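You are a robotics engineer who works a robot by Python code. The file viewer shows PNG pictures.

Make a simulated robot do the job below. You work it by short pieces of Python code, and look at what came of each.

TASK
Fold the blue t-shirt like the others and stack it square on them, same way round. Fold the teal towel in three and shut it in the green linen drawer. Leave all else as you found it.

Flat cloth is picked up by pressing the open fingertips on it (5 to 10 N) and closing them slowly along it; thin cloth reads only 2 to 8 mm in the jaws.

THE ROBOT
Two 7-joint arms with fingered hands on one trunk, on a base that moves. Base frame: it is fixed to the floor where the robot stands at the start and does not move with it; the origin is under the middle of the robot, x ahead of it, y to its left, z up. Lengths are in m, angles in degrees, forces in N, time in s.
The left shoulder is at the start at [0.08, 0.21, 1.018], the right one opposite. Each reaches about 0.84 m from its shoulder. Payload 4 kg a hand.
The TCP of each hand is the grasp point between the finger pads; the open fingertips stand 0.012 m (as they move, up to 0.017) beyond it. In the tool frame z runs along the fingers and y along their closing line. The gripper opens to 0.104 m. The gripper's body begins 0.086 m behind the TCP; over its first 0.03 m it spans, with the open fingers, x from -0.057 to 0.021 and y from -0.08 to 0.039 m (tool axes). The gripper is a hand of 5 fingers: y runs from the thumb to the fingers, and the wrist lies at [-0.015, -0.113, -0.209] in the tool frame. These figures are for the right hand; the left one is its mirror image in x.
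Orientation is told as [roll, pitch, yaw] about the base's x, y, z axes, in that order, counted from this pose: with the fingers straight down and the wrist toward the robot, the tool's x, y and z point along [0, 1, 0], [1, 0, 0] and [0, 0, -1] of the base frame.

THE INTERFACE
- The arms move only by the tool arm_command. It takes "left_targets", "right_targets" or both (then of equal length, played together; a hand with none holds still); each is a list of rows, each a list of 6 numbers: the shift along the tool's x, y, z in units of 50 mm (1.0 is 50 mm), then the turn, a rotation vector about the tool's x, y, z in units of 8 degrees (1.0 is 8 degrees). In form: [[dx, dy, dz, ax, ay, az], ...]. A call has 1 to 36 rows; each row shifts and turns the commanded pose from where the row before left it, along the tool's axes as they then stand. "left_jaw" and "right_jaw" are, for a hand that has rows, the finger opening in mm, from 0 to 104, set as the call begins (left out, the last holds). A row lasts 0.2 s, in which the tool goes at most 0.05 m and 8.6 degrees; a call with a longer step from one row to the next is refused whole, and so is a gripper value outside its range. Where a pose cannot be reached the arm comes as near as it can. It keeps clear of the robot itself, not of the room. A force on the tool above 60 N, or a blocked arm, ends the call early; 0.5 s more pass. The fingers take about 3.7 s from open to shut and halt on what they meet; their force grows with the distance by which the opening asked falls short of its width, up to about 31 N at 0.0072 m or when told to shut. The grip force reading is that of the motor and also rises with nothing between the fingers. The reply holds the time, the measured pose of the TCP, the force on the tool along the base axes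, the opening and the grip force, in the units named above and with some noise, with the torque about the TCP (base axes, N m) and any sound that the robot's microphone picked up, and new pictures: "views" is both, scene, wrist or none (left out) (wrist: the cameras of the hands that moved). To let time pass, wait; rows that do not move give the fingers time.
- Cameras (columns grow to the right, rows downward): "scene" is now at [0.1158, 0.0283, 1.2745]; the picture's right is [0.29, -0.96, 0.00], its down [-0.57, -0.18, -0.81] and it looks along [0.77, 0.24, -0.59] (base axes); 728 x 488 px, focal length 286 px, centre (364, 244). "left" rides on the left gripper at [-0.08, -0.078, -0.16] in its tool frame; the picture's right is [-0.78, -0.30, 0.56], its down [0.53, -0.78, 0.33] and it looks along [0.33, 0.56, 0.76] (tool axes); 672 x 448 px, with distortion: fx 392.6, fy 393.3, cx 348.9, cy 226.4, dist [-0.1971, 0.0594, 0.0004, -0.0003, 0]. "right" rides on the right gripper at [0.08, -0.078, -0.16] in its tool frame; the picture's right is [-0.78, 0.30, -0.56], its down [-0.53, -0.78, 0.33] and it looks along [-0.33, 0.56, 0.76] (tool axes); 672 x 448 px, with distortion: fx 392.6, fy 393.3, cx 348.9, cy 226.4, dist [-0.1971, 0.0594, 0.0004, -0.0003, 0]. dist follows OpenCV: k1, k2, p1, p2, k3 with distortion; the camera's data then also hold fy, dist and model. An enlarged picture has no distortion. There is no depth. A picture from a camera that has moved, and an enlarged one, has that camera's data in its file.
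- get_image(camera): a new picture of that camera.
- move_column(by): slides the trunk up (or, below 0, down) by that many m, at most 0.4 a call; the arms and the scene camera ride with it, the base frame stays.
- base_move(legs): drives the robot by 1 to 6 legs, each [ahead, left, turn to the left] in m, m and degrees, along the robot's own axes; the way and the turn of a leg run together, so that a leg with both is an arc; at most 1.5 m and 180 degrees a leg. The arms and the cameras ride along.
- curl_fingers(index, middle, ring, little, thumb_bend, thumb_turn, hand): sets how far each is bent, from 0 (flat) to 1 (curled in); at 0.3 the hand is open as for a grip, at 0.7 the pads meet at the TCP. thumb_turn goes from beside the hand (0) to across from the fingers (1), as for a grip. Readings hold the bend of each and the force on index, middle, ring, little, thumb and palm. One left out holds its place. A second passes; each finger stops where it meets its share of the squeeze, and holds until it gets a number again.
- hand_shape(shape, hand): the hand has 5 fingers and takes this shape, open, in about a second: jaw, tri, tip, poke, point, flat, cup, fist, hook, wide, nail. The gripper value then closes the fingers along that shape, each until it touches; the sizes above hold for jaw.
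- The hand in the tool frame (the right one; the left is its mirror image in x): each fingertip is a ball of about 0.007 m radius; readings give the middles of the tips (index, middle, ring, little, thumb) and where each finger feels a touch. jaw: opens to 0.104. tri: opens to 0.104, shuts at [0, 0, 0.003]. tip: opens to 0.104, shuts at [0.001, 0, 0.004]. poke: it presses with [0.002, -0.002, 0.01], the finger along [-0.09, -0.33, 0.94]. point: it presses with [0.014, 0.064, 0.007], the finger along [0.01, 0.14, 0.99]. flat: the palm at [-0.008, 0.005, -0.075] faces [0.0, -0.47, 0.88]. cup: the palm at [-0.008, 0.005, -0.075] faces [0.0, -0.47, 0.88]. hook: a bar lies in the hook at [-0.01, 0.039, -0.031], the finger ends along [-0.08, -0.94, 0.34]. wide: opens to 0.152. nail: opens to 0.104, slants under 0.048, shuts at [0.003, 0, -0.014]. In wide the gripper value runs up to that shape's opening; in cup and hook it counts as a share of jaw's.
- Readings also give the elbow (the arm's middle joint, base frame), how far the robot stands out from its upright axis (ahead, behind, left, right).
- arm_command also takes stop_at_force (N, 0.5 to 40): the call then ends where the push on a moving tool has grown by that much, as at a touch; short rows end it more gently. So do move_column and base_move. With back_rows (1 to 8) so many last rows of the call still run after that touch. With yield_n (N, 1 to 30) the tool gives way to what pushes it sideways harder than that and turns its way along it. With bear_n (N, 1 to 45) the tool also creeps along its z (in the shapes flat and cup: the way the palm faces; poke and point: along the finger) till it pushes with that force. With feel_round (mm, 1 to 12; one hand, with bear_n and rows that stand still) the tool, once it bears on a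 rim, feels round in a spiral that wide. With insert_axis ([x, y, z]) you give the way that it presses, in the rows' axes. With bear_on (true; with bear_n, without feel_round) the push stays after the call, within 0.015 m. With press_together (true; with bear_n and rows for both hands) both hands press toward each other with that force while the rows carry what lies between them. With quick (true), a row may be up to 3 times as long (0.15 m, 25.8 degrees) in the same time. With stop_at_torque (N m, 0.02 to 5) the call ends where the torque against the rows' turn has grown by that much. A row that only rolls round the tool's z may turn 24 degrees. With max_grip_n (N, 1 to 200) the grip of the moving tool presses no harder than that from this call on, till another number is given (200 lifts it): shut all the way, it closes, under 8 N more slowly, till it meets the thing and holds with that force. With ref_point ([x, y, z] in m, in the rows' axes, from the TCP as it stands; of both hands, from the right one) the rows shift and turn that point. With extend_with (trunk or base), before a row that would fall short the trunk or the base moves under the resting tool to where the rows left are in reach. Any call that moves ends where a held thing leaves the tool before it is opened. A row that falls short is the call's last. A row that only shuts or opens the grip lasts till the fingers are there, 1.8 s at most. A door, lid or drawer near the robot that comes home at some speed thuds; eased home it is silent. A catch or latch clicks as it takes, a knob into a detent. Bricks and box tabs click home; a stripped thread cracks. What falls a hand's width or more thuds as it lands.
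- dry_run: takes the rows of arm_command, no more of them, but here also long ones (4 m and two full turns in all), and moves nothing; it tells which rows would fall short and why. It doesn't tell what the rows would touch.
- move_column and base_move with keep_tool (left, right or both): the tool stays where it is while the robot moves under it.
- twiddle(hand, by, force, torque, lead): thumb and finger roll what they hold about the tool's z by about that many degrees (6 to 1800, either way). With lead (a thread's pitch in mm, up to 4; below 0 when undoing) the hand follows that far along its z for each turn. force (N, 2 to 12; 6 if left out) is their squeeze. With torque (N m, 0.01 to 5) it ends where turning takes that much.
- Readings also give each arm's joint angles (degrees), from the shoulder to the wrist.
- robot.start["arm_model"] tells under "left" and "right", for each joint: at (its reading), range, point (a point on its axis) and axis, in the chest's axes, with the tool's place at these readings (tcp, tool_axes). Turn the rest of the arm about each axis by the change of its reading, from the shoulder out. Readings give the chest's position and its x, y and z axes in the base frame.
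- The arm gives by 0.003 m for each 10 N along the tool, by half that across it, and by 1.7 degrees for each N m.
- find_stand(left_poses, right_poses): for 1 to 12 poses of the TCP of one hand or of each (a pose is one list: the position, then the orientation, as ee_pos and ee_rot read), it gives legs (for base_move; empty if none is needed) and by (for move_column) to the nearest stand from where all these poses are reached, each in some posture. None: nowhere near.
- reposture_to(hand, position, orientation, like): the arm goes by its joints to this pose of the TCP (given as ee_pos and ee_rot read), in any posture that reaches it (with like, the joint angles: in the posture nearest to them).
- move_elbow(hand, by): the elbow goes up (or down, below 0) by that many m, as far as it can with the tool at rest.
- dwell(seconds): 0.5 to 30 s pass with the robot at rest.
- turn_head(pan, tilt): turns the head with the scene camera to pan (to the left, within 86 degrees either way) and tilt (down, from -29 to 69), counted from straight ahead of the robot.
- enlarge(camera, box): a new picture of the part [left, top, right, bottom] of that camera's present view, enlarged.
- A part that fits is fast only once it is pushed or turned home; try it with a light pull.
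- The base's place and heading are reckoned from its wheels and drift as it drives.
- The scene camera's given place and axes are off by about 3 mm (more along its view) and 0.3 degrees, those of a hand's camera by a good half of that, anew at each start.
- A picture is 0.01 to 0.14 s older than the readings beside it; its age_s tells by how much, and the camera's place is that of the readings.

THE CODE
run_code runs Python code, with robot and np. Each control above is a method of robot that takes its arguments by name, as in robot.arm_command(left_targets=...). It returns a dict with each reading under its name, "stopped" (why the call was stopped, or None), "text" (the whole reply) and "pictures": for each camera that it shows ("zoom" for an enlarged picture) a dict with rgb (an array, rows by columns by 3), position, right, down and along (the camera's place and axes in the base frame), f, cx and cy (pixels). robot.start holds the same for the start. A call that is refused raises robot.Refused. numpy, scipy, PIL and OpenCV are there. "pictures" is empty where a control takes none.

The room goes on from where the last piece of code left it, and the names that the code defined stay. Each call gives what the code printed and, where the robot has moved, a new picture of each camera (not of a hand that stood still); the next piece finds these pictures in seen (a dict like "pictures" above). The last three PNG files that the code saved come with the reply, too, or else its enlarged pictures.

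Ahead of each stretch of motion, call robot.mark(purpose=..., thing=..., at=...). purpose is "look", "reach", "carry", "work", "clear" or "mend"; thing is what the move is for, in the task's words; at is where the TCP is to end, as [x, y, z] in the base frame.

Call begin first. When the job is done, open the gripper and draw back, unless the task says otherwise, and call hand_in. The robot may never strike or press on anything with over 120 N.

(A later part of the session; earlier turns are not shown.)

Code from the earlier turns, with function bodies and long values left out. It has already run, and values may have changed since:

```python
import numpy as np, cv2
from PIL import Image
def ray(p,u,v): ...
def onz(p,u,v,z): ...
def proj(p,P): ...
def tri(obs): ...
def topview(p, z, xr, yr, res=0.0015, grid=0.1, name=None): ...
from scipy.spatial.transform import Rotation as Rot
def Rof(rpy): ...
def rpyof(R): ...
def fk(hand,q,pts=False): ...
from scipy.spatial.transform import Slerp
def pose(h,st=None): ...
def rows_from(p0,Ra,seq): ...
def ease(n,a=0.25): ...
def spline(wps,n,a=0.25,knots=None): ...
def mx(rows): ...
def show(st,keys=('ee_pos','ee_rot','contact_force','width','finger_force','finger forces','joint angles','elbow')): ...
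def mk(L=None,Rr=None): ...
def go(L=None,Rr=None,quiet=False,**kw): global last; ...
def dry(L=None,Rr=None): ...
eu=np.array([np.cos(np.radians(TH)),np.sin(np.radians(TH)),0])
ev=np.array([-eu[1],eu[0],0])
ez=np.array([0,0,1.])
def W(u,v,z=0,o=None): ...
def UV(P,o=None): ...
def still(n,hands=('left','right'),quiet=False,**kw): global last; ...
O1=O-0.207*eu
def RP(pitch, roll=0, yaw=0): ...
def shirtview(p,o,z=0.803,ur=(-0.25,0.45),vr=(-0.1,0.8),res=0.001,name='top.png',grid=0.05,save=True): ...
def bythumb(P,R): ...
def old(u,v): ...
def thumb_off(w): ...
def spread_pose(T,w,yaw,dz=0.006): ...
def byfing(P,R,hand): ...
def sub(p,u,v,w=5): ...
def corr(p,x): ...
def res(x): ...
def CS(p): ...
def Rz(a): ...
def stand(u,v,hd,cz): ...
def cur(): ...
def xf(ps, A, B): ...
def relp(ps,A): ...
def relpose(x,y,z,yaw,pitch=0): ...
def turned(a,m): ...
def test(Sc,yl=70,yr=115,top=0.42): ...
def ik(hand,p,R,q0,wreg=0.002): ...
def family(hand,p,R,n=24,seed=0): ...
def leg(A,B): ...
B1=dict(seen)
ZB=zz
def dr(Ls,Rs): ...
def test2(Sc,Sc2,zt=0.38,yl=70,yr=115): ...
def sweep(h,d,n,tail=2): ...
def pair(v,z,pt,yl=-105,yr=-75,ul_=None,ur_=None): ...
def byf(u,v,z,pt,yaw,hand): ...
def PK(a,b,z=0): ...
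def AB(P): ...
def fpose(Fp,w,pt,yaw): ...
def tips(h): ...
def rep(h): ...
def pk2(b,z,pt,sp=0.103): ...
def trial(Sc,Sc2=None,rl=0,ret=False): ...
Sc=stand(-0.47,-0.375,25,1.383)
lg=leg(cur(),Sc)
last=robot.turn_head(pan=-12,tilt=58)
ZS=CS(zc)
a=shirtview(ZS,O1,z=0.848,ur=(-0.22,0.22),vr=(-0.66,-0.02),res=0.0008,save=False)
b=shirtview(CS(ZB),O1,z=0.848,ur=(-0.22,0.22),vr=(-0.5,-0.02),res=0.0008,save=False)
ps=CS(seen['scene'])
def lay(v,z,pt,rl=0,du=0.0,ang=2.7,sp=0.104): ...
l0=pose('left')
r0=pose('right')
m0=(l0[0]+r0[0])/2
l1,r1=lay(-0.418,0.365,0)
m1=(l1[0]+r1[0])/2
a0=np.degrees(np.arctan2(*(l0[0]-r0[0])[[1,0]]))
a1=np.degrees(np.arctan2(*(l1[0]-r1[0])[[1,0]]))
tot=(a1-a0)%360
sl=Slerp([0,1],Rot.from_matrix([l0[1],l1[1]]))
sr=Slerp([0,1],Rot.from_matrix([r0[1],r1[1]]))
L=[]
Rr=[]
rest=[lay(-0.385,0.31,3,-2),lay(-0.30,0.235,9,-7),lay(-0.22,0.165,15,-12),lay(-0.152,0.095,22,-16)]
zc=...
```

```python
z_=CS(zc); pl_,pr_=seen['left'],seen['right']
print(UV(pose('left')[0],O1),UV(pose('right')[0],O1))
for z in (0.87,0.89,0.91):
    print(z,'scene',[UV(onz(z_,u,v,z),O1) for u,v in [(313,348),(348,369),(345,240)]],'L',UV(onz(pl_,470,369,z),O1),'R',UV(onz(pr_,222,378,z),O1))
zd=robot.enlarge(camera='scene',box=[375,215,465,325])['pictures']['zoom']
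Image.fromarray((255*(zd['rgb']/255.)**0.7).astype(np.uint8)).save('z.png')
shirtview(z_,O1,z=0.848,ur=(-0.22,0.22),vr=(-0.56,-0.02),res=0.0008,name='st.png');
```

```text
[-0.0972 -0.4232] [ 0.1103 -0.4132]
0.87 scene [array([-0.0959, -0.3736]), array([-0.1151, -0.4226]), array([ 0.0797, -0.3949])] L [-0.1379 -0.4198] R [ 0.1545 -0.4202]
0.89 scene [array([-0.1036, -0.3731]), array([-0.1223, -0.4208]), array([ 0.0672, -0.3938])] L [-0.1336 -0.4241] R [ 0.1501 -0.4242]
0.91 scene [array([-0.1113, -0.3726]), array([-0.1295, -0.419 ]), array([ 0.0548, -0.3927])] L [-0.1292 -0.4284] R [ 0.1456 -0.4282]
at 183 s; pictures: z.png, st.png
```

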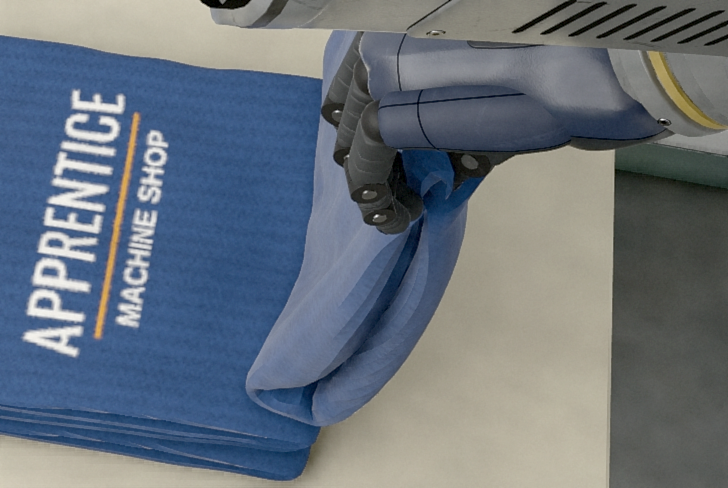

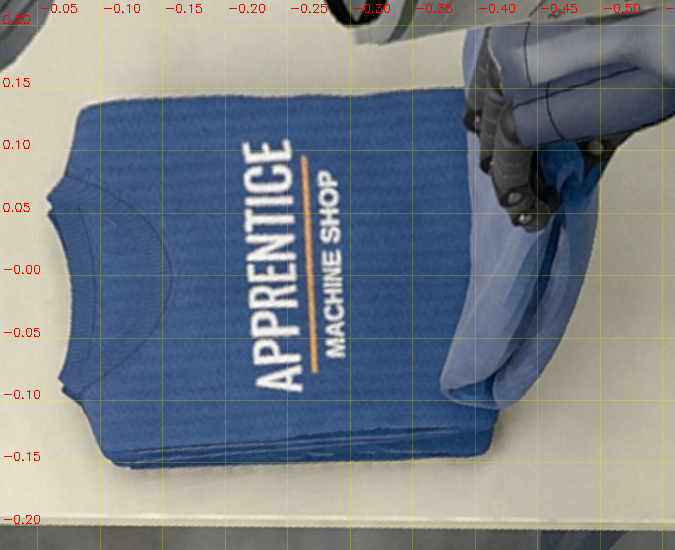

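```python
way=[lay(-0.447,0.342,0),lay(-0.432,0.322,1,-1),lay(-0.385,0.298,4,-3),lay(-0.31,0.248,9,-7),lay(-0.235,0.182,15,-12),lay(-0.178,0.122,20,-16)]
L=spline([pose('left')]+[p[0] for p in way],26,a=0.15);Rr=spline([pose('right')]+[p[1] for p in way],26,a=0.15)
e_=lay(-0.150,0.098,22,-16)
if dr(L+[e_[0]],Rr+[e_[1]]):
    go(L,Rr)
    zc=robot.enlarge(camera='scene',box=[240,190,480,360])['pictures']['zoom']
    Image.fromarray((255*(zc['rgb']/255.)**0.7).astype(np.uint8)).save('z.png')
    shirtview(CS(zc),O1,z=0.872,ur=(-0.22,0.22),vr=(-0.56,-0.02),res=0.0008,name='st.png');
```

```text
['every row is in reach']
t 189.7 stopped None base [0.2536, -0.588, 28.0] chest [0.2576, -0.5861, 1.3837]
  left {'ee_pos': [0.6067, -0.365, 0.9229], 'ee_rot': [0.1, 19.5, 80.1], 'contact_force': [-0.4, 0.0, -0.1], 'width': 0.0008, 'finger_force': 20.4, 'finger forces': [0.0, 0.0, 0.0, 0.0, 0.1, 0.0], 'joint angles': [6.0, 77.8, -125.0, 82.9, 66.8, -67.7, 142.5], 'elbow': [0.461, -0.186, 1.331]}
  right {'ee_pos': [0.8148, -0.3409, 0.9222], 'ee_rot': [-17.1, 23.7, 103.6], 'contact_force': [1.1, -0.7, -2.2], 'width': 0.0, 'finger_force': 19.8, 'finger forces': [0.1, 0.0, 0.0, 0.0, 0.1, 0.1], 'joint angles': [3.1, 69.7, -105.6, 39.9, 84.0, -45.0, -41.9], 'elbow': [0.688, -0.634, 1.285]}
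  TEXT: ["left joints allow a turn about the tool's z of: [250.0, -60.0]", "right joints allow a turn about the tool's z of: [60.0, -20.0]"]
at 190 s; pictures: scene, right, left, z.png, st.png
```

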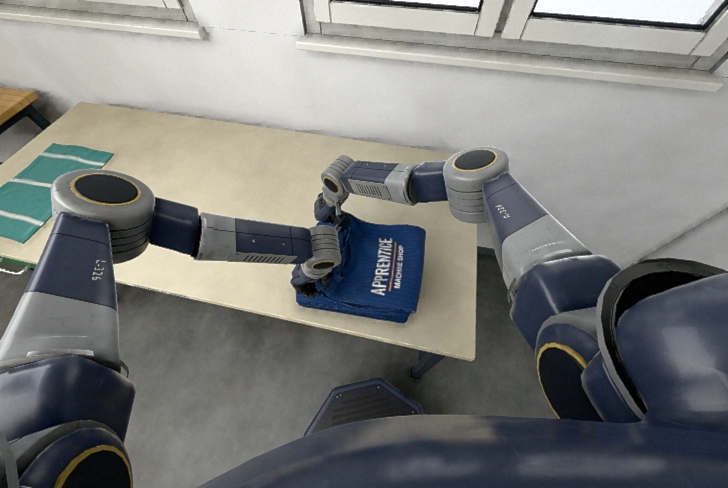

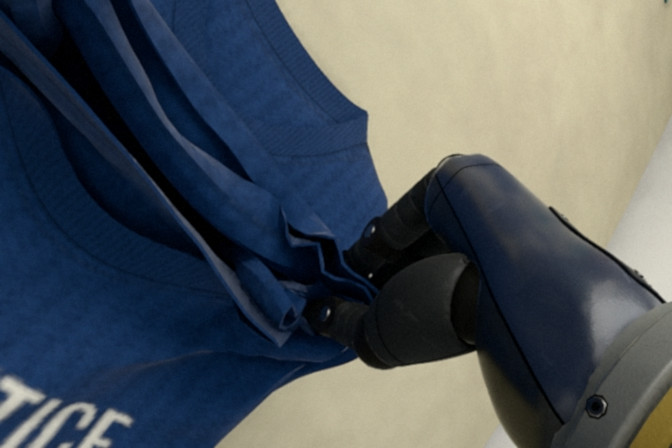

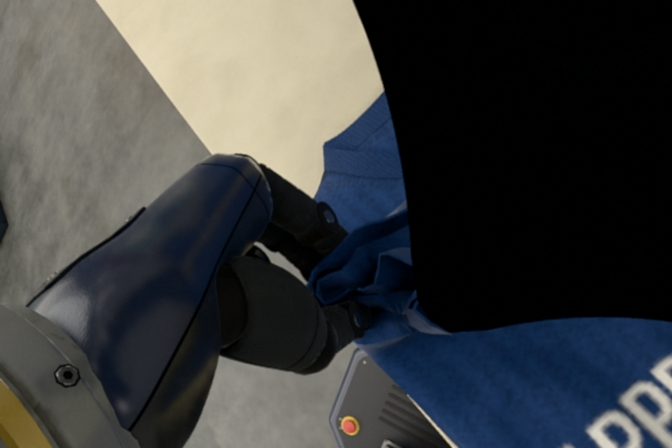

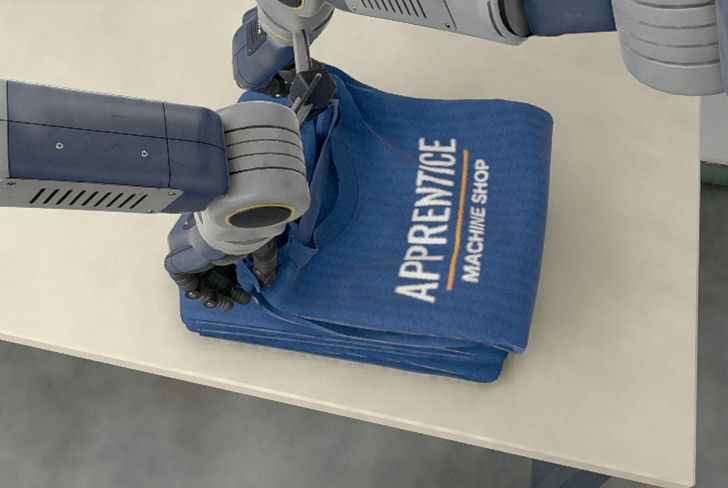

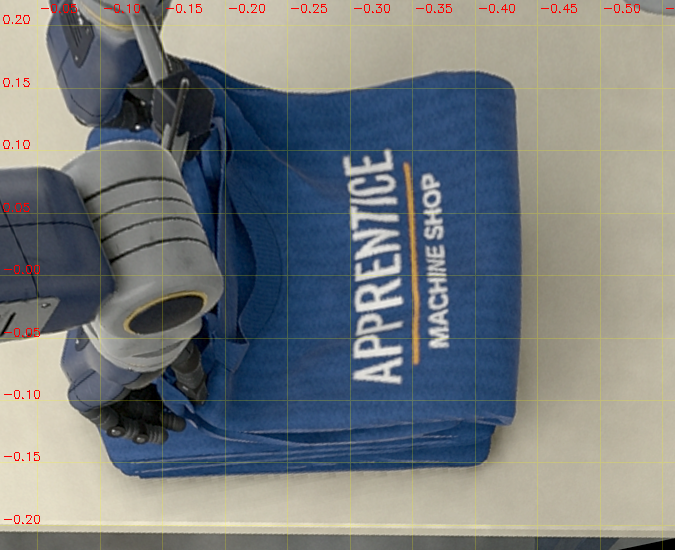

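```python
e_=lay(-0.143,0.088,24,-16,du=0.003)
L=spline([pose('left'),e_[0]],5);Rr=spline([pose('right'),e_[1]],5)
if dr(L,Rr):
    go(L,Rr,quiet=True)
    zc=robot.enlarge(camera='scene',box=[240,190,480,360])['pictures']['zoom']
    shirtview(CS(zc),O1,z=0.872,ur=(-0.22,0.22),vr=(-0.56,-0.02),res=0.0008,name='st0.png')
    robot.mark(purpose='clear',thing='folded blue t-shirt',at=list(e_[0][0]+0.03*ez))
    f_=lay(-0.143,0.112,14,-16,du=0.003)
    L=[pose('left')]*2+spline([pose('left'),f_[0]],4);Rr=[pose('right')]*2+spline([pose('right'),f_[1]],4)
    go(L,Rr,left_jaw=50,right_jaw=50)
    zc=robot.enlarge(camera='scene',box=[240,190,480,360])['pictures']['zoom']
    Image.fromarray((255*(zc['rgb']/255.)**0.7).astype(np.uint8)).save('z.png')
    shirtview(CS(zc),O1,z=0.872,ur=(-0.22,0.22),vr=(-0.56,-0.02),res=0.0008,name='st.png');
```

```text
['every row is in reach']
  TEXT: ["left joints allow a turn about the tool's z of: [180.0, -40.0]", "right joints allow a turn about the tool's z of: [0.0, 0.0]"]
t 195.8 stopped None base [0.2536, -0.588, 28.0] chest [0.2574, -0.5857, 1.3844]
  left {'ee_pos': [0.6077, -0.3304, 0.9122], 'ee_rot': [-0.1, 14.2, 80.1], 'contact_force': [-0.6, -0.1, -2.1], 'width': 0.0498, 'finger_force': 0.1, 'finger forces': [0.1, 0.0, 0.1, 0.0, 0.0, 0.0], 'joint angles': [8.3, 75.1, -125.5, 81.5, 60.3, -70.8, 142.4], 'elbow': [0.452, -0.179, 1.319]}
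  right {'ee_pos': [0.8135, -0.3056, 0.912], 'ee_rot': [-16.5, 17.6, 105.3], 'contact_force': [2.3, -0.5, -0.5], 'width': 0.0486, 'finger_force': 0.2, 'finger forces': [0.0, 0.1, 0.1, 0.0, 0.0, 0.1], 'joint angles': [-1.7, 66.7, -99.9, 30.4, 91.2, -41.1, -53.3], 'elbow': [0.673, -0.616, 1.269]}
  TEXT: ["left joints allow a turn about the tool's z of: [260.0, -70.0]", "right joints allow a turn about the tool's z of: [10.0, -10.0]"]
at 196 s; pictures: scene, right, left, st0.png, z.png, st.png
```

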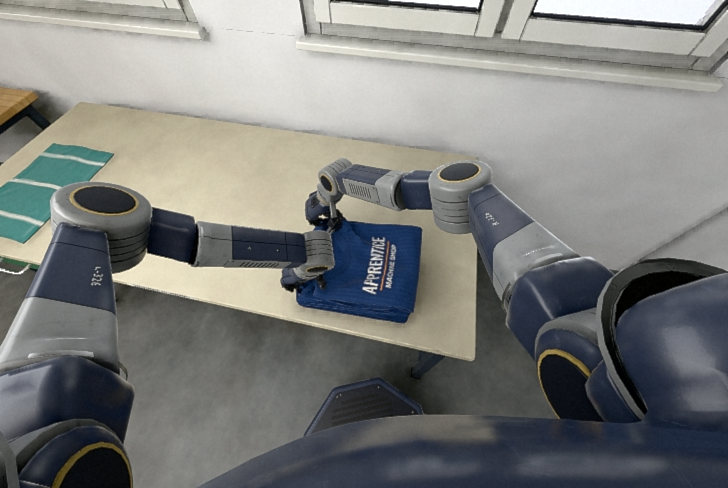

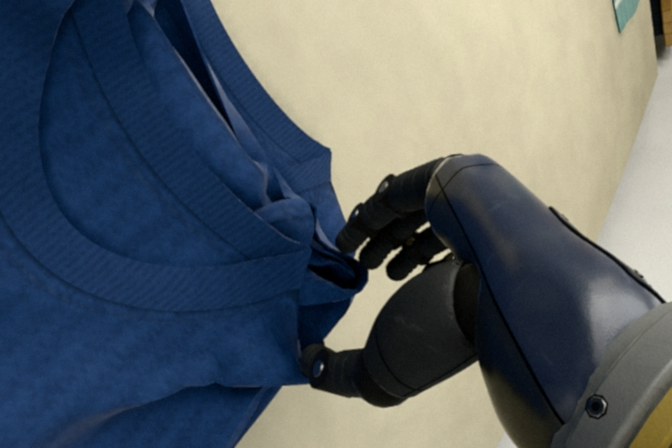

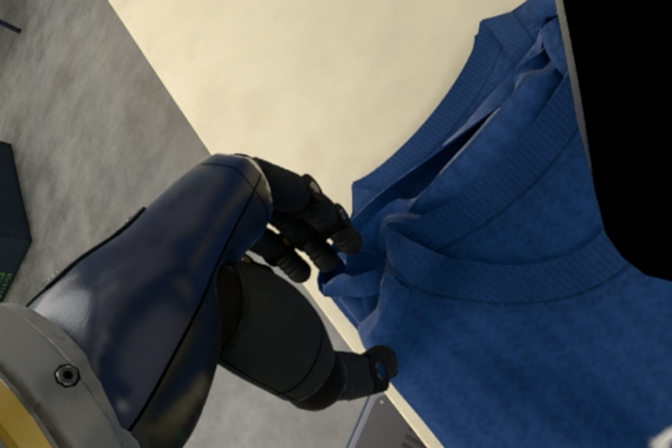

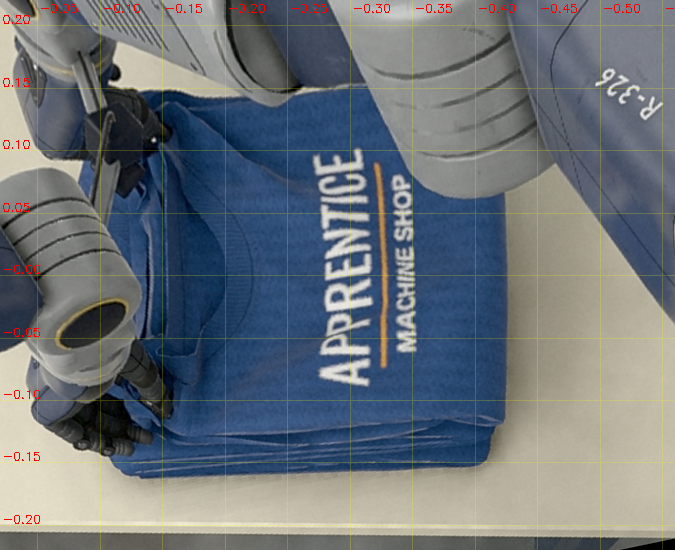

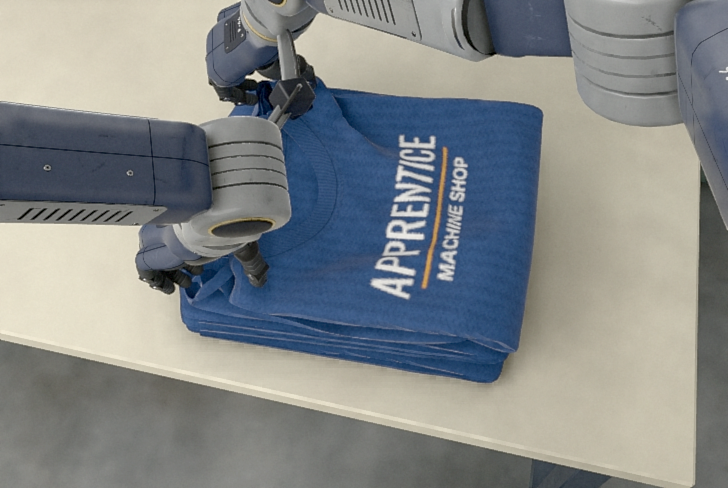

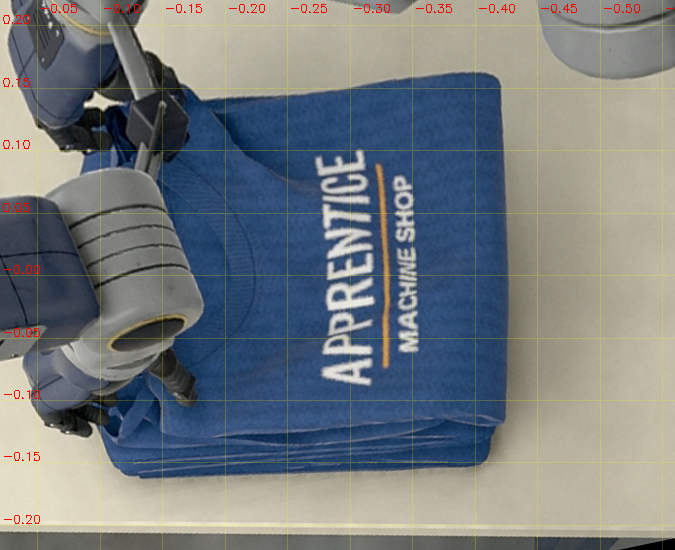

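```python
pl_,pr_=seen['left'],seen['right']; z_=CS(zc)
za=robot.enlarge(camera='left',box=[280,0,640,400])['pictures']['zoom'];zb=robot.enlarge(camera='right',box=[100,20,420,420])['pictures']['zoom']
Image.fromarray((255*(za['rgb']/255.)**0.5).astype(np.uint8)).save('l.png');Image.fromarray((255*(zb['rgb']/255.)**0.5).astype(np.uint8)).save('r.png')
ims=[shirtview(p,O1,z=0.88,ur=(-0.17,0.17),vr=(-0.27,-0.02),res=0.0005,save=False) for p in (pl_,pr_)]
Image.fromarray(np.hstack(ims)).save('h.png')
for h in ('left','right'): print(h,[(UV(t,O1),round(t[2],3)) for t in tips(h)])
```

```text
left [(array([-0.0944, -0.1196]), np.float64(0.901)), (array([-0.1102, -0.1164]), np.float64(0.9)), (array([-0.1262, -0.1096]), np.float64(0.904)), (array([-0.1399, -0.102 ]), np.float64(0.915)), (array([-0.1139, -0.1799]), np.float64(0.917))]
right [(array([ 0.0905, -0.1104]), np.float64(0.897)), (array([ 0.106 , -0.1062]), np.float64(0.901)), (array([ 0.1202, -0.1004]), np.float64(0.909)), (array([ 0.1284, -0.0906]), np.float64(0.925)), (array([ 0.1073, -0.1694]), np.float64(0.919))]
at 196 s; pictures: l.png, r.png, h.png
```

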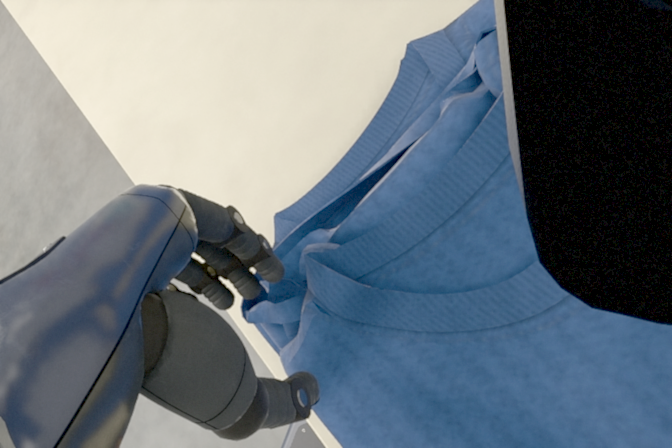

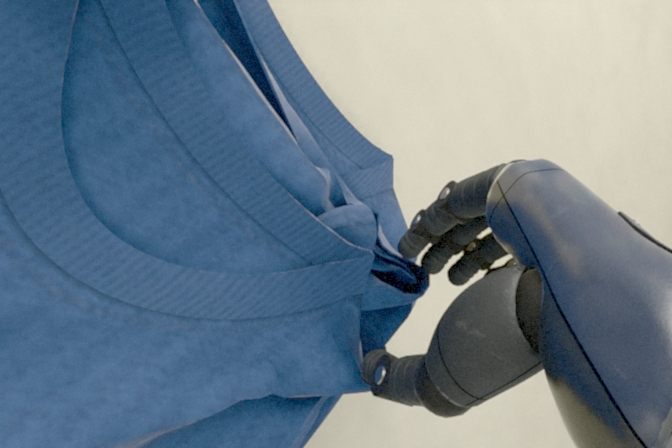

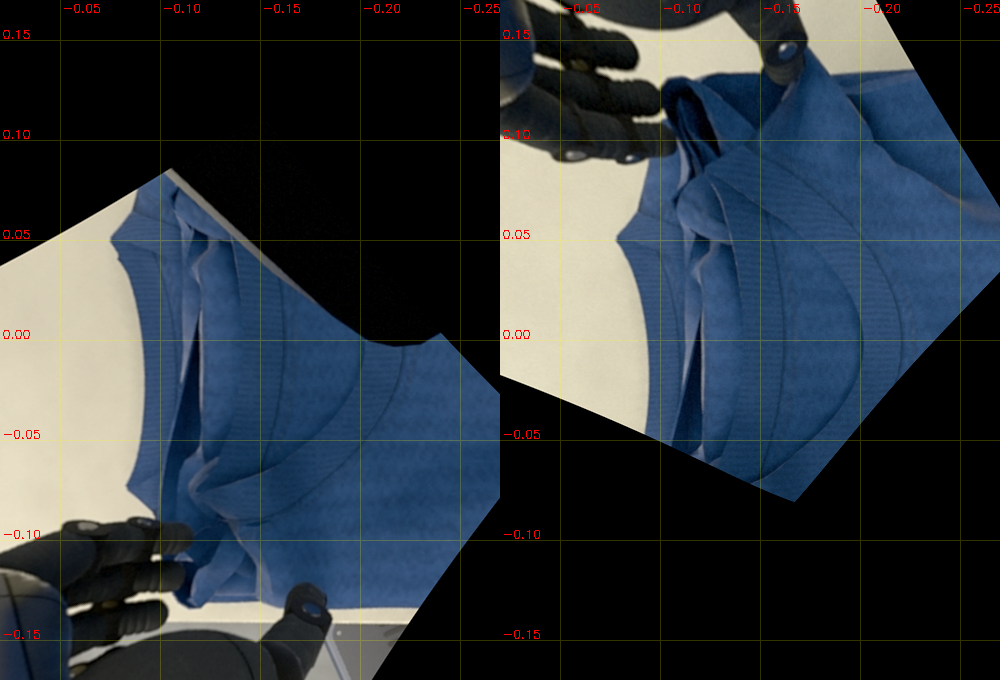

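```python
ps=seen['scene']
c=proj(CS(ps),W(-0.12,-0.14,0.08,O1))[0]; zn=robot.enlarge(camera='scene',box=[int(c[0]-25),int(c[1]-25),int(c[0]+50),int(c[1]+25)])['pictures']['zoom']
c=proj(CS(ps),W(0.11,-0.14,0.08,O1))[0]; zf=robot.enlarge(camera='scene',box=[int(c[0]-25),int(c[1]-22),int(c[0]+50),int(c[1]+28)])['pictures']['zoom']
Image.fromarray((255*(zn['rgb']/255.)**0.55).astype(np.uint8)).save('l.png');Image.fromarray((255*(zf['rgb']/255.)**0.55).astype(np.uint8)).save('r.png')
for n,ob in [('stack collar far tip',[(pl_,481,21),(pr_,331,149)]),('hem gap',[(pl_,548,60),(pr_,268,200)])]:
    X,e=tri(ob);print(n,UV(X,O1),X[2],e)
for n,ob in [('near shoulder corner',[(pl_,362,333),(z_,231,303)]),('near hem corner',[(pl_,320,285),(z_,190,300)])]:
    X,e=tri(ob);print(n,UV(X,O1),X[2],e)
```

```text
stack collar far tip [ 0.0571 -0.0656] 0.8632 [0.0005, 0.0005]
hem gap [ 0.0388 -0.1355] 0.9092 [0.0015, 0.0015]
near shoulder corner [-0.129  -0.1533] 0.8804 [0.0002, 0.0002]
near hem corner [-0.1328 -0.1128] 0.8773 [0.0007, 0.0007]
at 196 s; pictures: l.png, r.png
```

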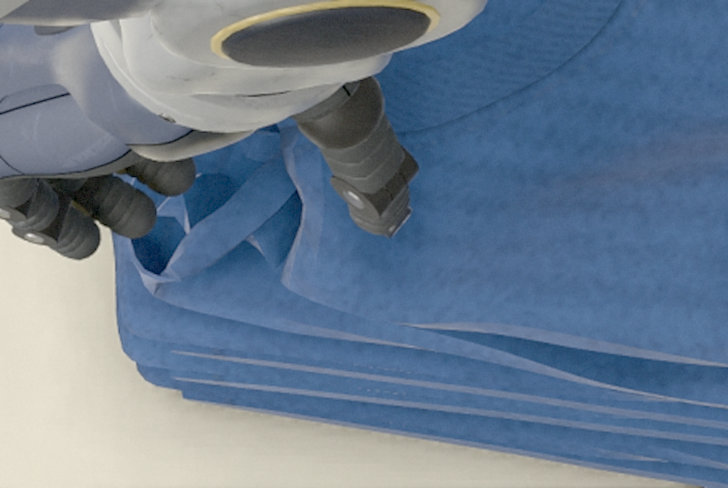

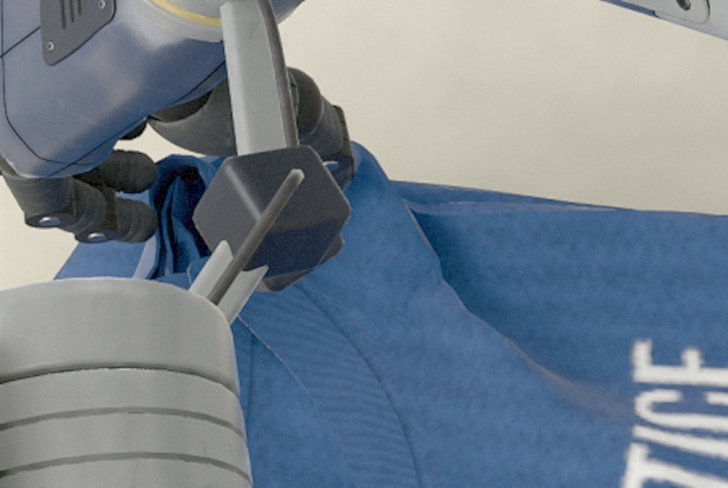

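```python
def fset(v,z,pt=12,rl=-8):
    Rl=RP(pt,0,80); Rr_=Rot.from_rotvec(ev*np.radians(rl)).as_matrix()@RP(pt,0,102)
    du=-np.tan(np.radians(2.7))*(v+0.18)
    return (W(-0.102+du,v,z+0.007,O1)-Rl@np.array([0.011,0.032,0.004]),Rl),(W(0.100+du,v-0.002,z+0.007,O1)-Rr_@np.array([-0.006,0.032,0.004]),Rr_)
way=[fset(-0.135,0.122,13,-14),fset(-0.185,0.118,12,-10),fset(-0.192,0.085),fset(-0.190,0.067)]
L=spline([pose('left')]+[p[0] for p in way],10);Rr=spline([pose('right')]+[p[1] for p in way],10)
e_=fset(-0.135,0.067,12,-12)
if dr(L+[e_[0]],Rr+[e_[1]]):
    robot.mark(purpose='work',thing='folded blue t-shirt, top half',at=list(e_[0][0]))
    go(L,Rr,quiet=True); still(3)
    print(last['left_mean force'],last['right_mean force'])
    zc=robot.enlarge(camera='scene',box=[240,190,480,360])['pictures']['zoom']
    Image.fromarray((255*(zc['rgb']/255.)**0.7).astype(np.uint8)).save('z.png')
```

```text
['every row is in reach']
  TEXT: ["left joints allow a turn about the tool's z of: [360.0, -70.0]", "right joints allow a turn about the tool's z of: [10.0, -20.0]"]
t 199.6 stopped None base [0.2536, -0.588, 28.0] chest [0.2567, -0.5876, 1.3836]
  left {'ee_pos': [0.6239, -0.4043, 0.8857], 'ee_rot': [0.0, 11.8, 84.0], 'contact_force': [-0.3, -1.5, 3.0], 'width': 0.0498, 'finger_force': 0.0, 'finger forces': [0.0, 0.0, 0.0, 0.0, 0.1, 0.0], 'joint angles': [-7.7, 68.8, -120.9, 68.8, 62.7, -75.5, 148.9], 'elbow': [0.485, -0.251, 1.285]}
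  right {'ee_pos': [0.8178, -0.3918, 0.8859], 'ee_rot': [-7.8, 13.3, 104.2], 'contact_force': [1.9, -1.7, 4.8], 'width': 0.0502, 'finger_force': 0.0, 'finger forces': [0.1, 0.1, 0.0, 0.1, 0.0, 0.0], 'joint angles': [14.8, 62.3, -98.6, 39.0, 96.2, -43.7, -61.5], 'elbow': [0.687, -0.6939, 1.247]}
[-0.37, -1.39, 3.07] [1.85, -1.43, 4.67]
at 200 s; pictures: scene, right, left, z.png
```

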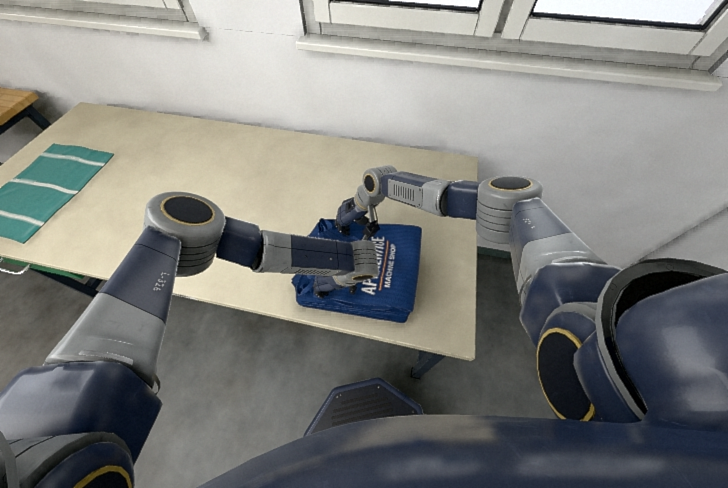

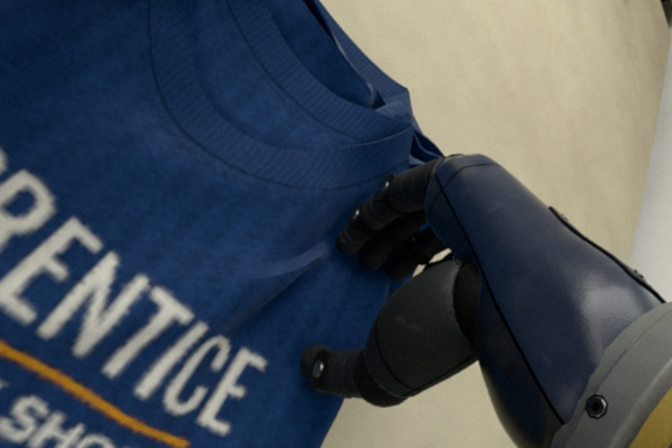

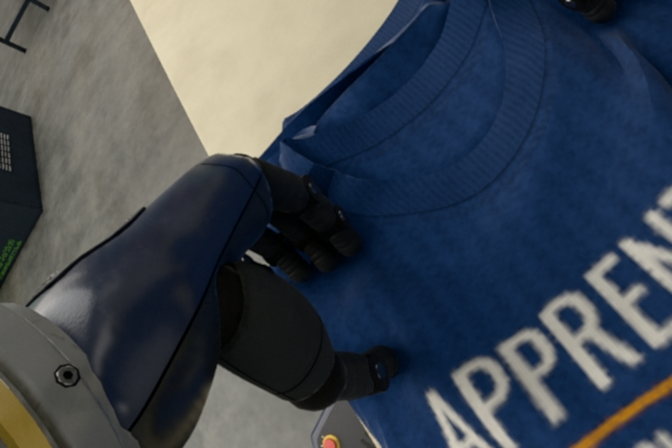

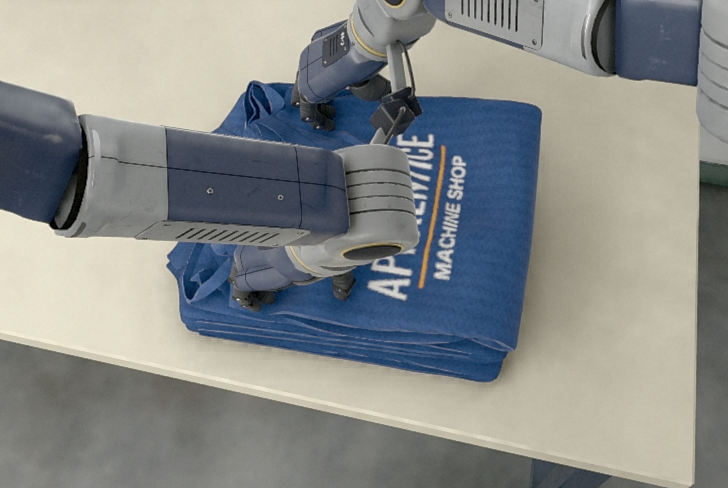

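```python
def marks(p):
    return shirtview(CS(p),O1,z=0.875,ur=(-0.22,0.22),vr=(-0.5,-0.02),res=0.0008,save=False)
a=marks(zc)
way=[fset(-0.188,0.0695),fset(-0.163,0.0695,12,-10)]
L=spline([pose('left')]+[p[0] for p in way],5);Rr=spline([pose('right')]+[p[1] for p in way],5)
go(L,Rr)
zc=robot.enlarge(camera='scene',box=[240,190,480,360])['pictures']['zoom']
Image.fromarray((255*(zc['rgb']/255.)**0.7).astype(np.uint8)).save('z.png')
Image.fromarray(np.hstack([a,marks(zc)])).save('st.png')
```

```text
t 201.1 stopped None base [0.2536, -0.588, 28.0] chest [0.2571, -0.5877, 1.3842]
  left {'ee_pos': [0.6199, -0.3768, 0.8862], 'ee_rot': [0.0, 12.0, 84.0], 'contact_force': [0.9, -3.2, 0.7], 'width': 0.0498, 'finger_force': 0.0, 'finger forces': [0.0, 0.0, 0.1, 0.1, 0.1, 0.0], 'joint angles': [-3.0, 69.8, -123.1, 71.5, 61.7, -73.8, 147.9], 'elbow': [0.477, -0.229, 1.291]}
  right {'ee_pos': [0.8162, -0.3644, 0.8863], 'ee_rot': [-10.1, 14.0, 103.7], 'contact_force': [3.7, -3.6, 2.7], 'width': 0.0498, 'finger_force': 0.0, 'finger forces': [0.0, 0.1, 0.1, 0.1, 0.0, 0.1], 'joint angles': [9.3, 62.5, -97.9, 35.5, 94.6, -41.9, -59.0], 'elbow': [0.682, -0.669, 1.248]}
  TEXT: ["left joints allow a turn about the tool's z of: [360.0, -80.0]", "right joints allow a turn about the tool's z of: [10.0, -20.0]"]
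at 201 s; pictures: scene, right, left, z.png, st.png
```

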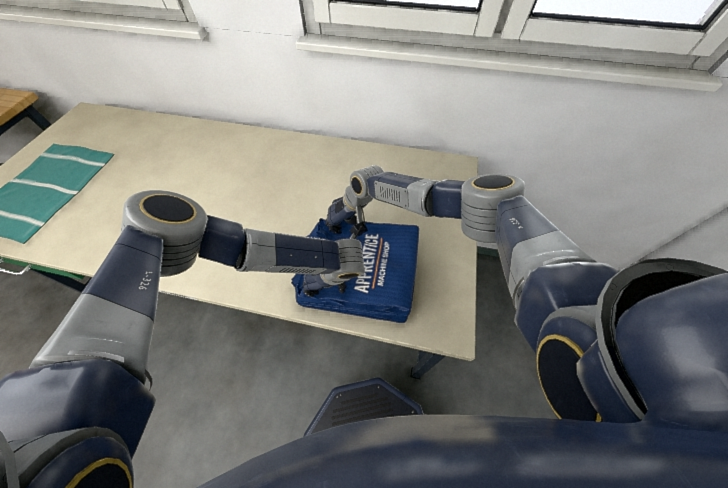

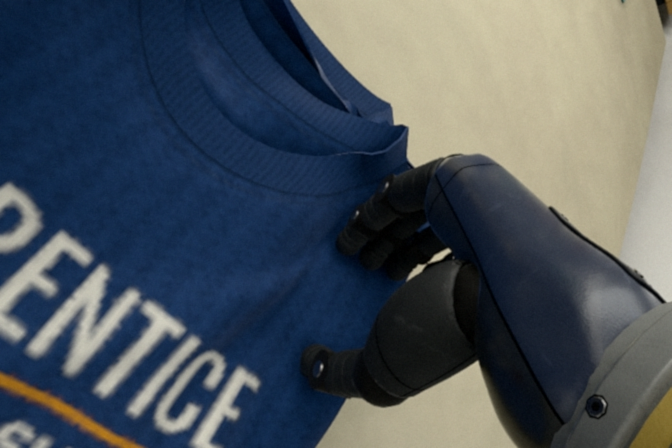

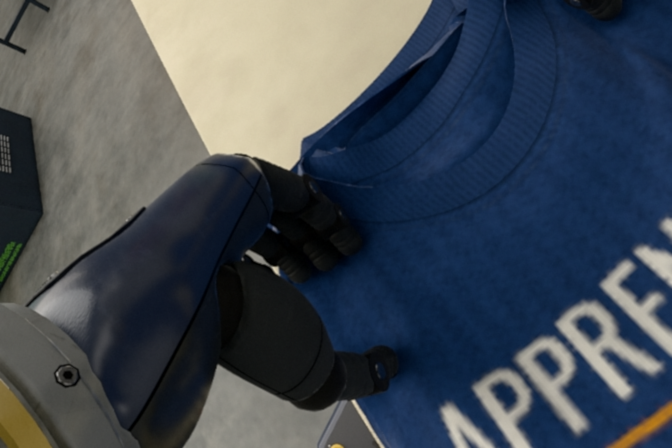

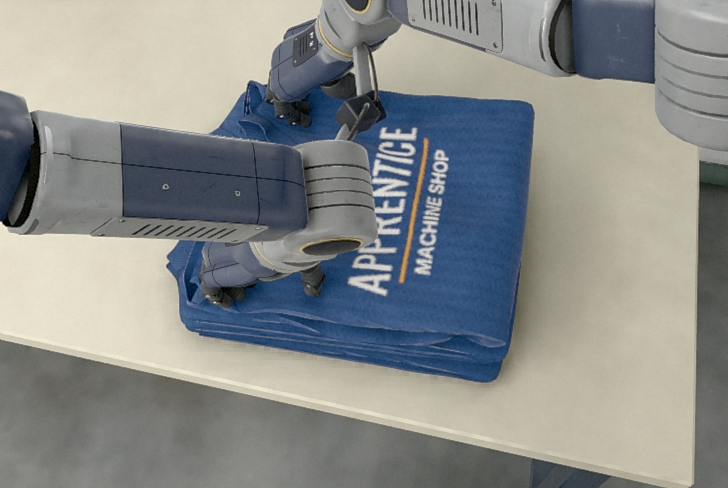

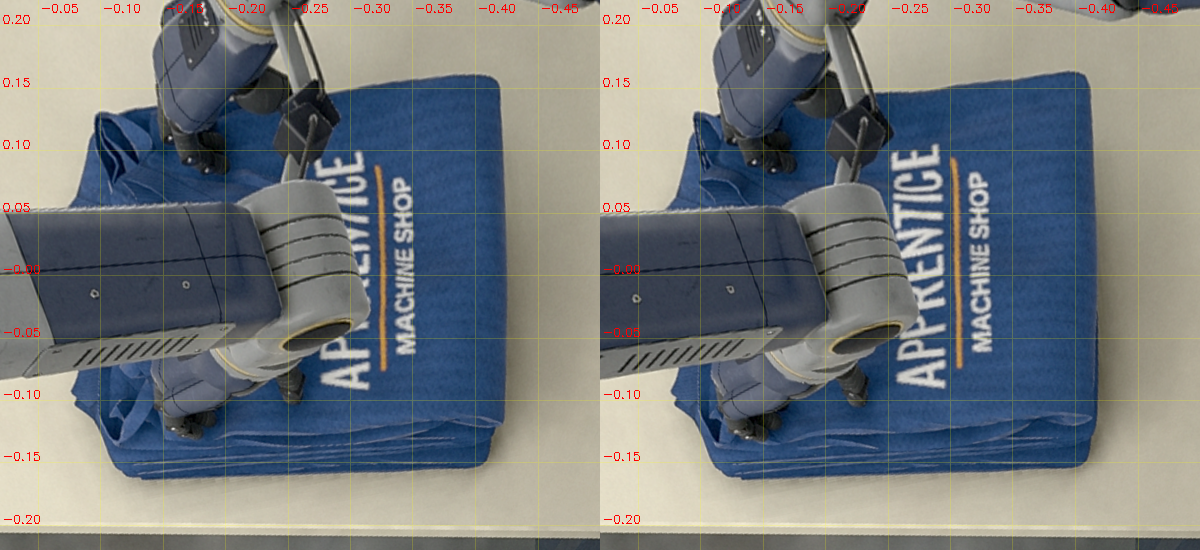

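```python
way=[fset(-0.133,0.0695,12,-13)]
L=spline([pose('left')]+[p[0] for p in way],6);Rr=spline([pose('right')]+[p[1] for p in way],6)
if dr(L,Rr):
    go(L,Rr)
    zc=robot.enlarge(camera='scene',box=[240,190,480,360])['pictures']['zoom']
    Image.fromarray((255*(zc['rgb']/255.)**0.7).astype(np.uint8)).save('z.png')
    Image.fromarray(marks(zc)).save('st.png')
    ims=[shirtview(robot.get_image(camera=h)['pictures'][h],O1,z=0.878,ur=(-0.17,0.17),vr=(-0.27,-0.02),res=0.0005,save=False) for h in ('left','right')]
    Image.fromarray(np.hstack(ims)).save('h.png')
```

```text
['every row is in reach']
t 203.2 stopped None base [0.2536, -0.588, 28.0] chest [0.2574, -0.5867, 1.3832]
  left {'ee_pos': [0.6166, -0.3466, 0.8871], 'ee_rot': [0.0, 12.0, 84.0], 'contact_force': [-0.5, -2.3, 0.3], 'width': 0.0505, 'finger_force': 0.0, 'finger forces': [0.0, 0.1, 0.1, 0.0, 0.0, 0.0], 'joint angles': [3.3, 69.0, -122.3, 73.9, 57.9, -74.3, 145.0], 'elbow': [0.459, -0.203, 1.286]}
  right {'ee_pos': [0.8103, -0.3335, 0.8867], 'ee_rot': [-13.3, 14.6, 103.3], 'contact_force': [4.0, -1.4, -0.1], 'width': 0.0509, 'finger_force': 0.1, 'finger forces': [0.0, 0.0, 0.0, 0.0, 0.0, 0.1], 'joint angles': [4.0, 63.0, -98.2, 33.1, 91.9, -39.3, -55.0], 'elbow': [0.676, -0.644, 1.25]}
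  TEXT: ["left joints allow a turn about the tool's z of: [360.0, -80.0]", "right joints allow a turn about the tool's z of: [10.0, -20.0]"]
at 203 s; pictures: scene, right, left, z.png, st.png, h.png
```

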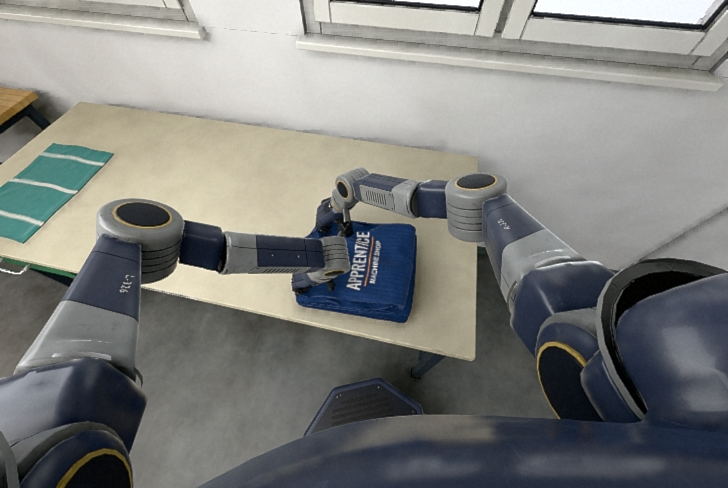

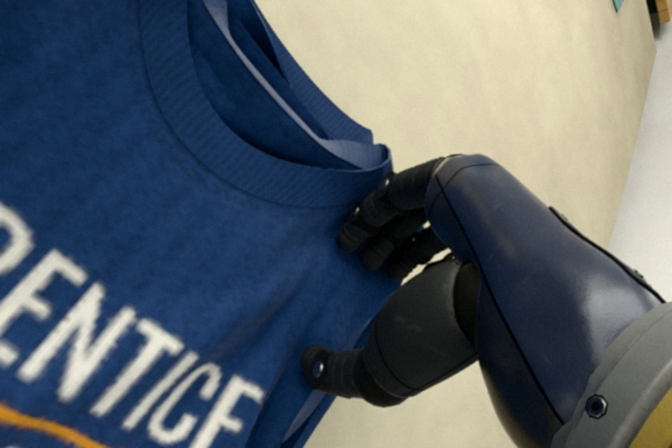

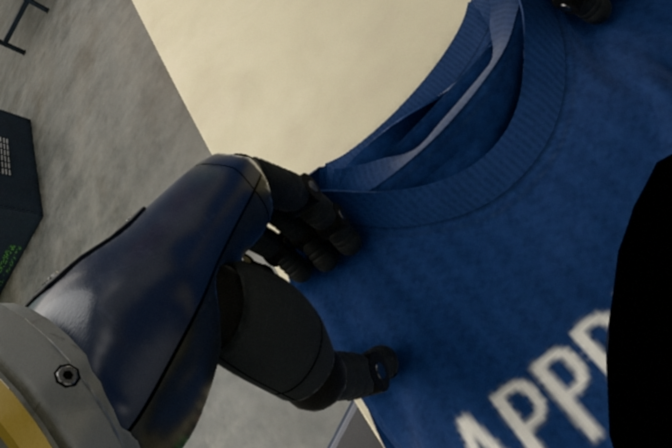

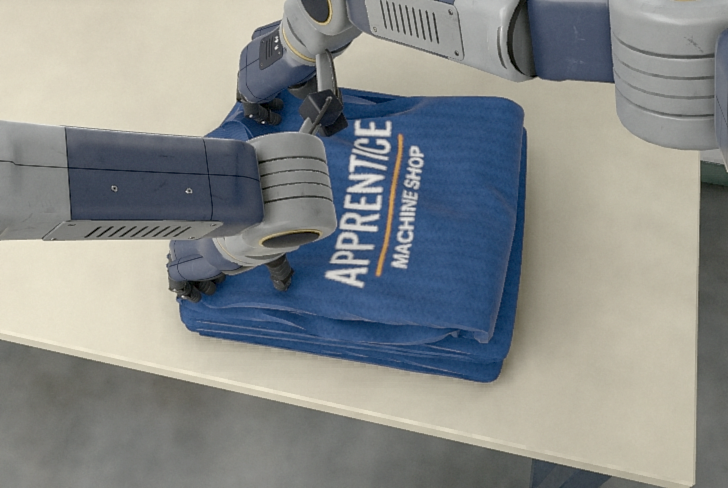

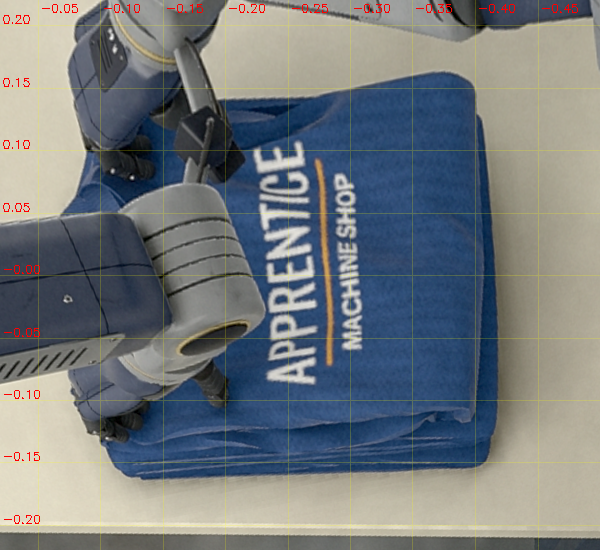

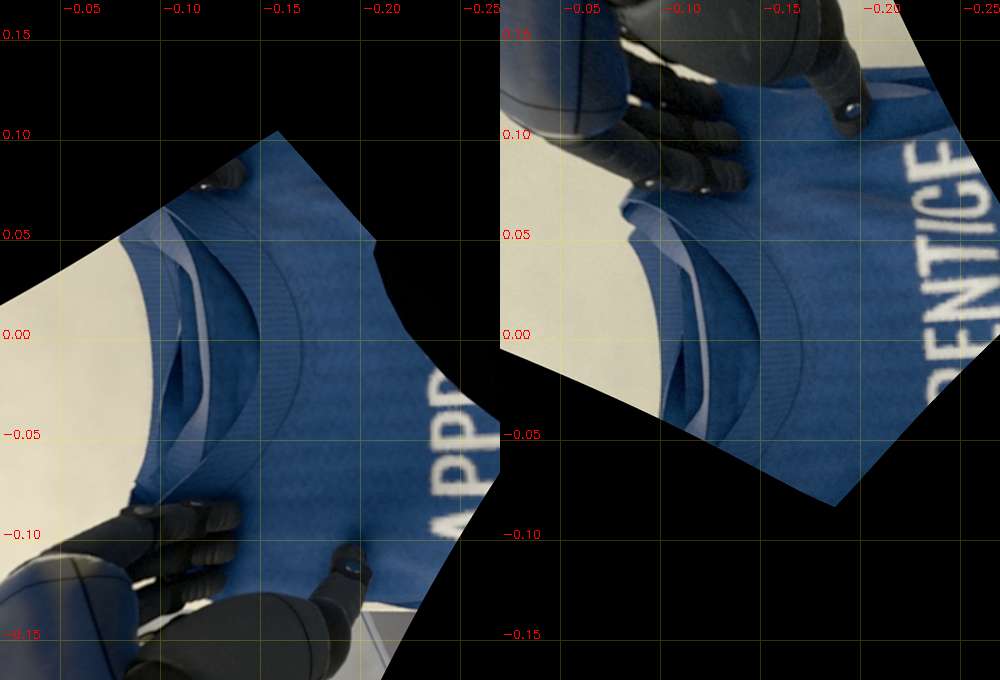

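```python
robot.mark(purpose='clear',thing='folded blue t-shirt',at=list(pose('left')[0]+0.10*ez))
pl,Rl=pose('left');pr,Rr_=pose('right')
L=spline([(pl,Rl),(pl+0.04*ez,Rl),(pl+0.105*ez-0.02*eu,RP(12,0,72))],7);Rr=spline([(pr,Rr_),(pr+0.04*ez,Rr_),(pr+0.105*ez,RP(14,0,105))],7)
if dr(L,Rr):
    go(L,Rr)
    zc=robot.enlarge(camera='scene',box=[270,200,440,335])['pictures']['zoom']
    Image.fromarray((255*(zc['rgb']/255.)**0.65).astype(np.uint8)).save('z.png')
    za=robot.enlarge(camera='left',box=[280,20,640,420])['pictures']['zoom'];zb=robot.enlarge(camera='right',box=[60,60,420,440])['pictures']['zoom']
    Image.fromarray((255*(za['rgb']/255.)**0.5).astype(np.uint8)).save('l.png');Image.fromarray((255*(zb['rgb']/255.)**0.5).astype(np.uint8)).save('r.png')
```

```text
['every row is in reach']
t 205.2 stopped None base [0.2536, -0.588, 28.0] chest [0.2575, -0.586, 1.3839]
  left {'ee_pos': [0.5961, -0.3473, 0.9918], 'ee_rot': [0.2, 12.2, 76.4], 'contact_force': [-0.5, 1.0, -2.0], 'width': 0.0502, 'finger_force': 0.1, 'finger forces': [0.1, 0.0, 0.1, 0.1, 0.0, 0.0], 'joint angles': [10.4, 82.4, -117.8, 94.6, 62.3, -82.3, 142.1], 'elbow': [0.448, -0.166, 1.354]}
  right {'ee_pos': [0.8103, -0.3324, 0.9914], 'ee_rot': [0.0, 13.9, 109.1], 'contact_force': [3.1, 0.0, -1.1], 'width': 0.0502, 'finger_force': 0.1, 'finger forces': [0.0, 0.1, 0.0, 0.1, 0.1, 0.0], 'joint angles': [4.1, 73.5, -91.8, 30.8, 103.7, -62.1, -61.0], 'elbow': [0.694, -0.638, 1.299]}
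  TEXT: ["left joints allow a turn about the tool's z of: [360.0, -60.0]", "right joints allow a turn about the tool's z of: [130.0, -10.0]"]
at 205 s; pictures: scene, right, left, z.png, l.png, r.png
```

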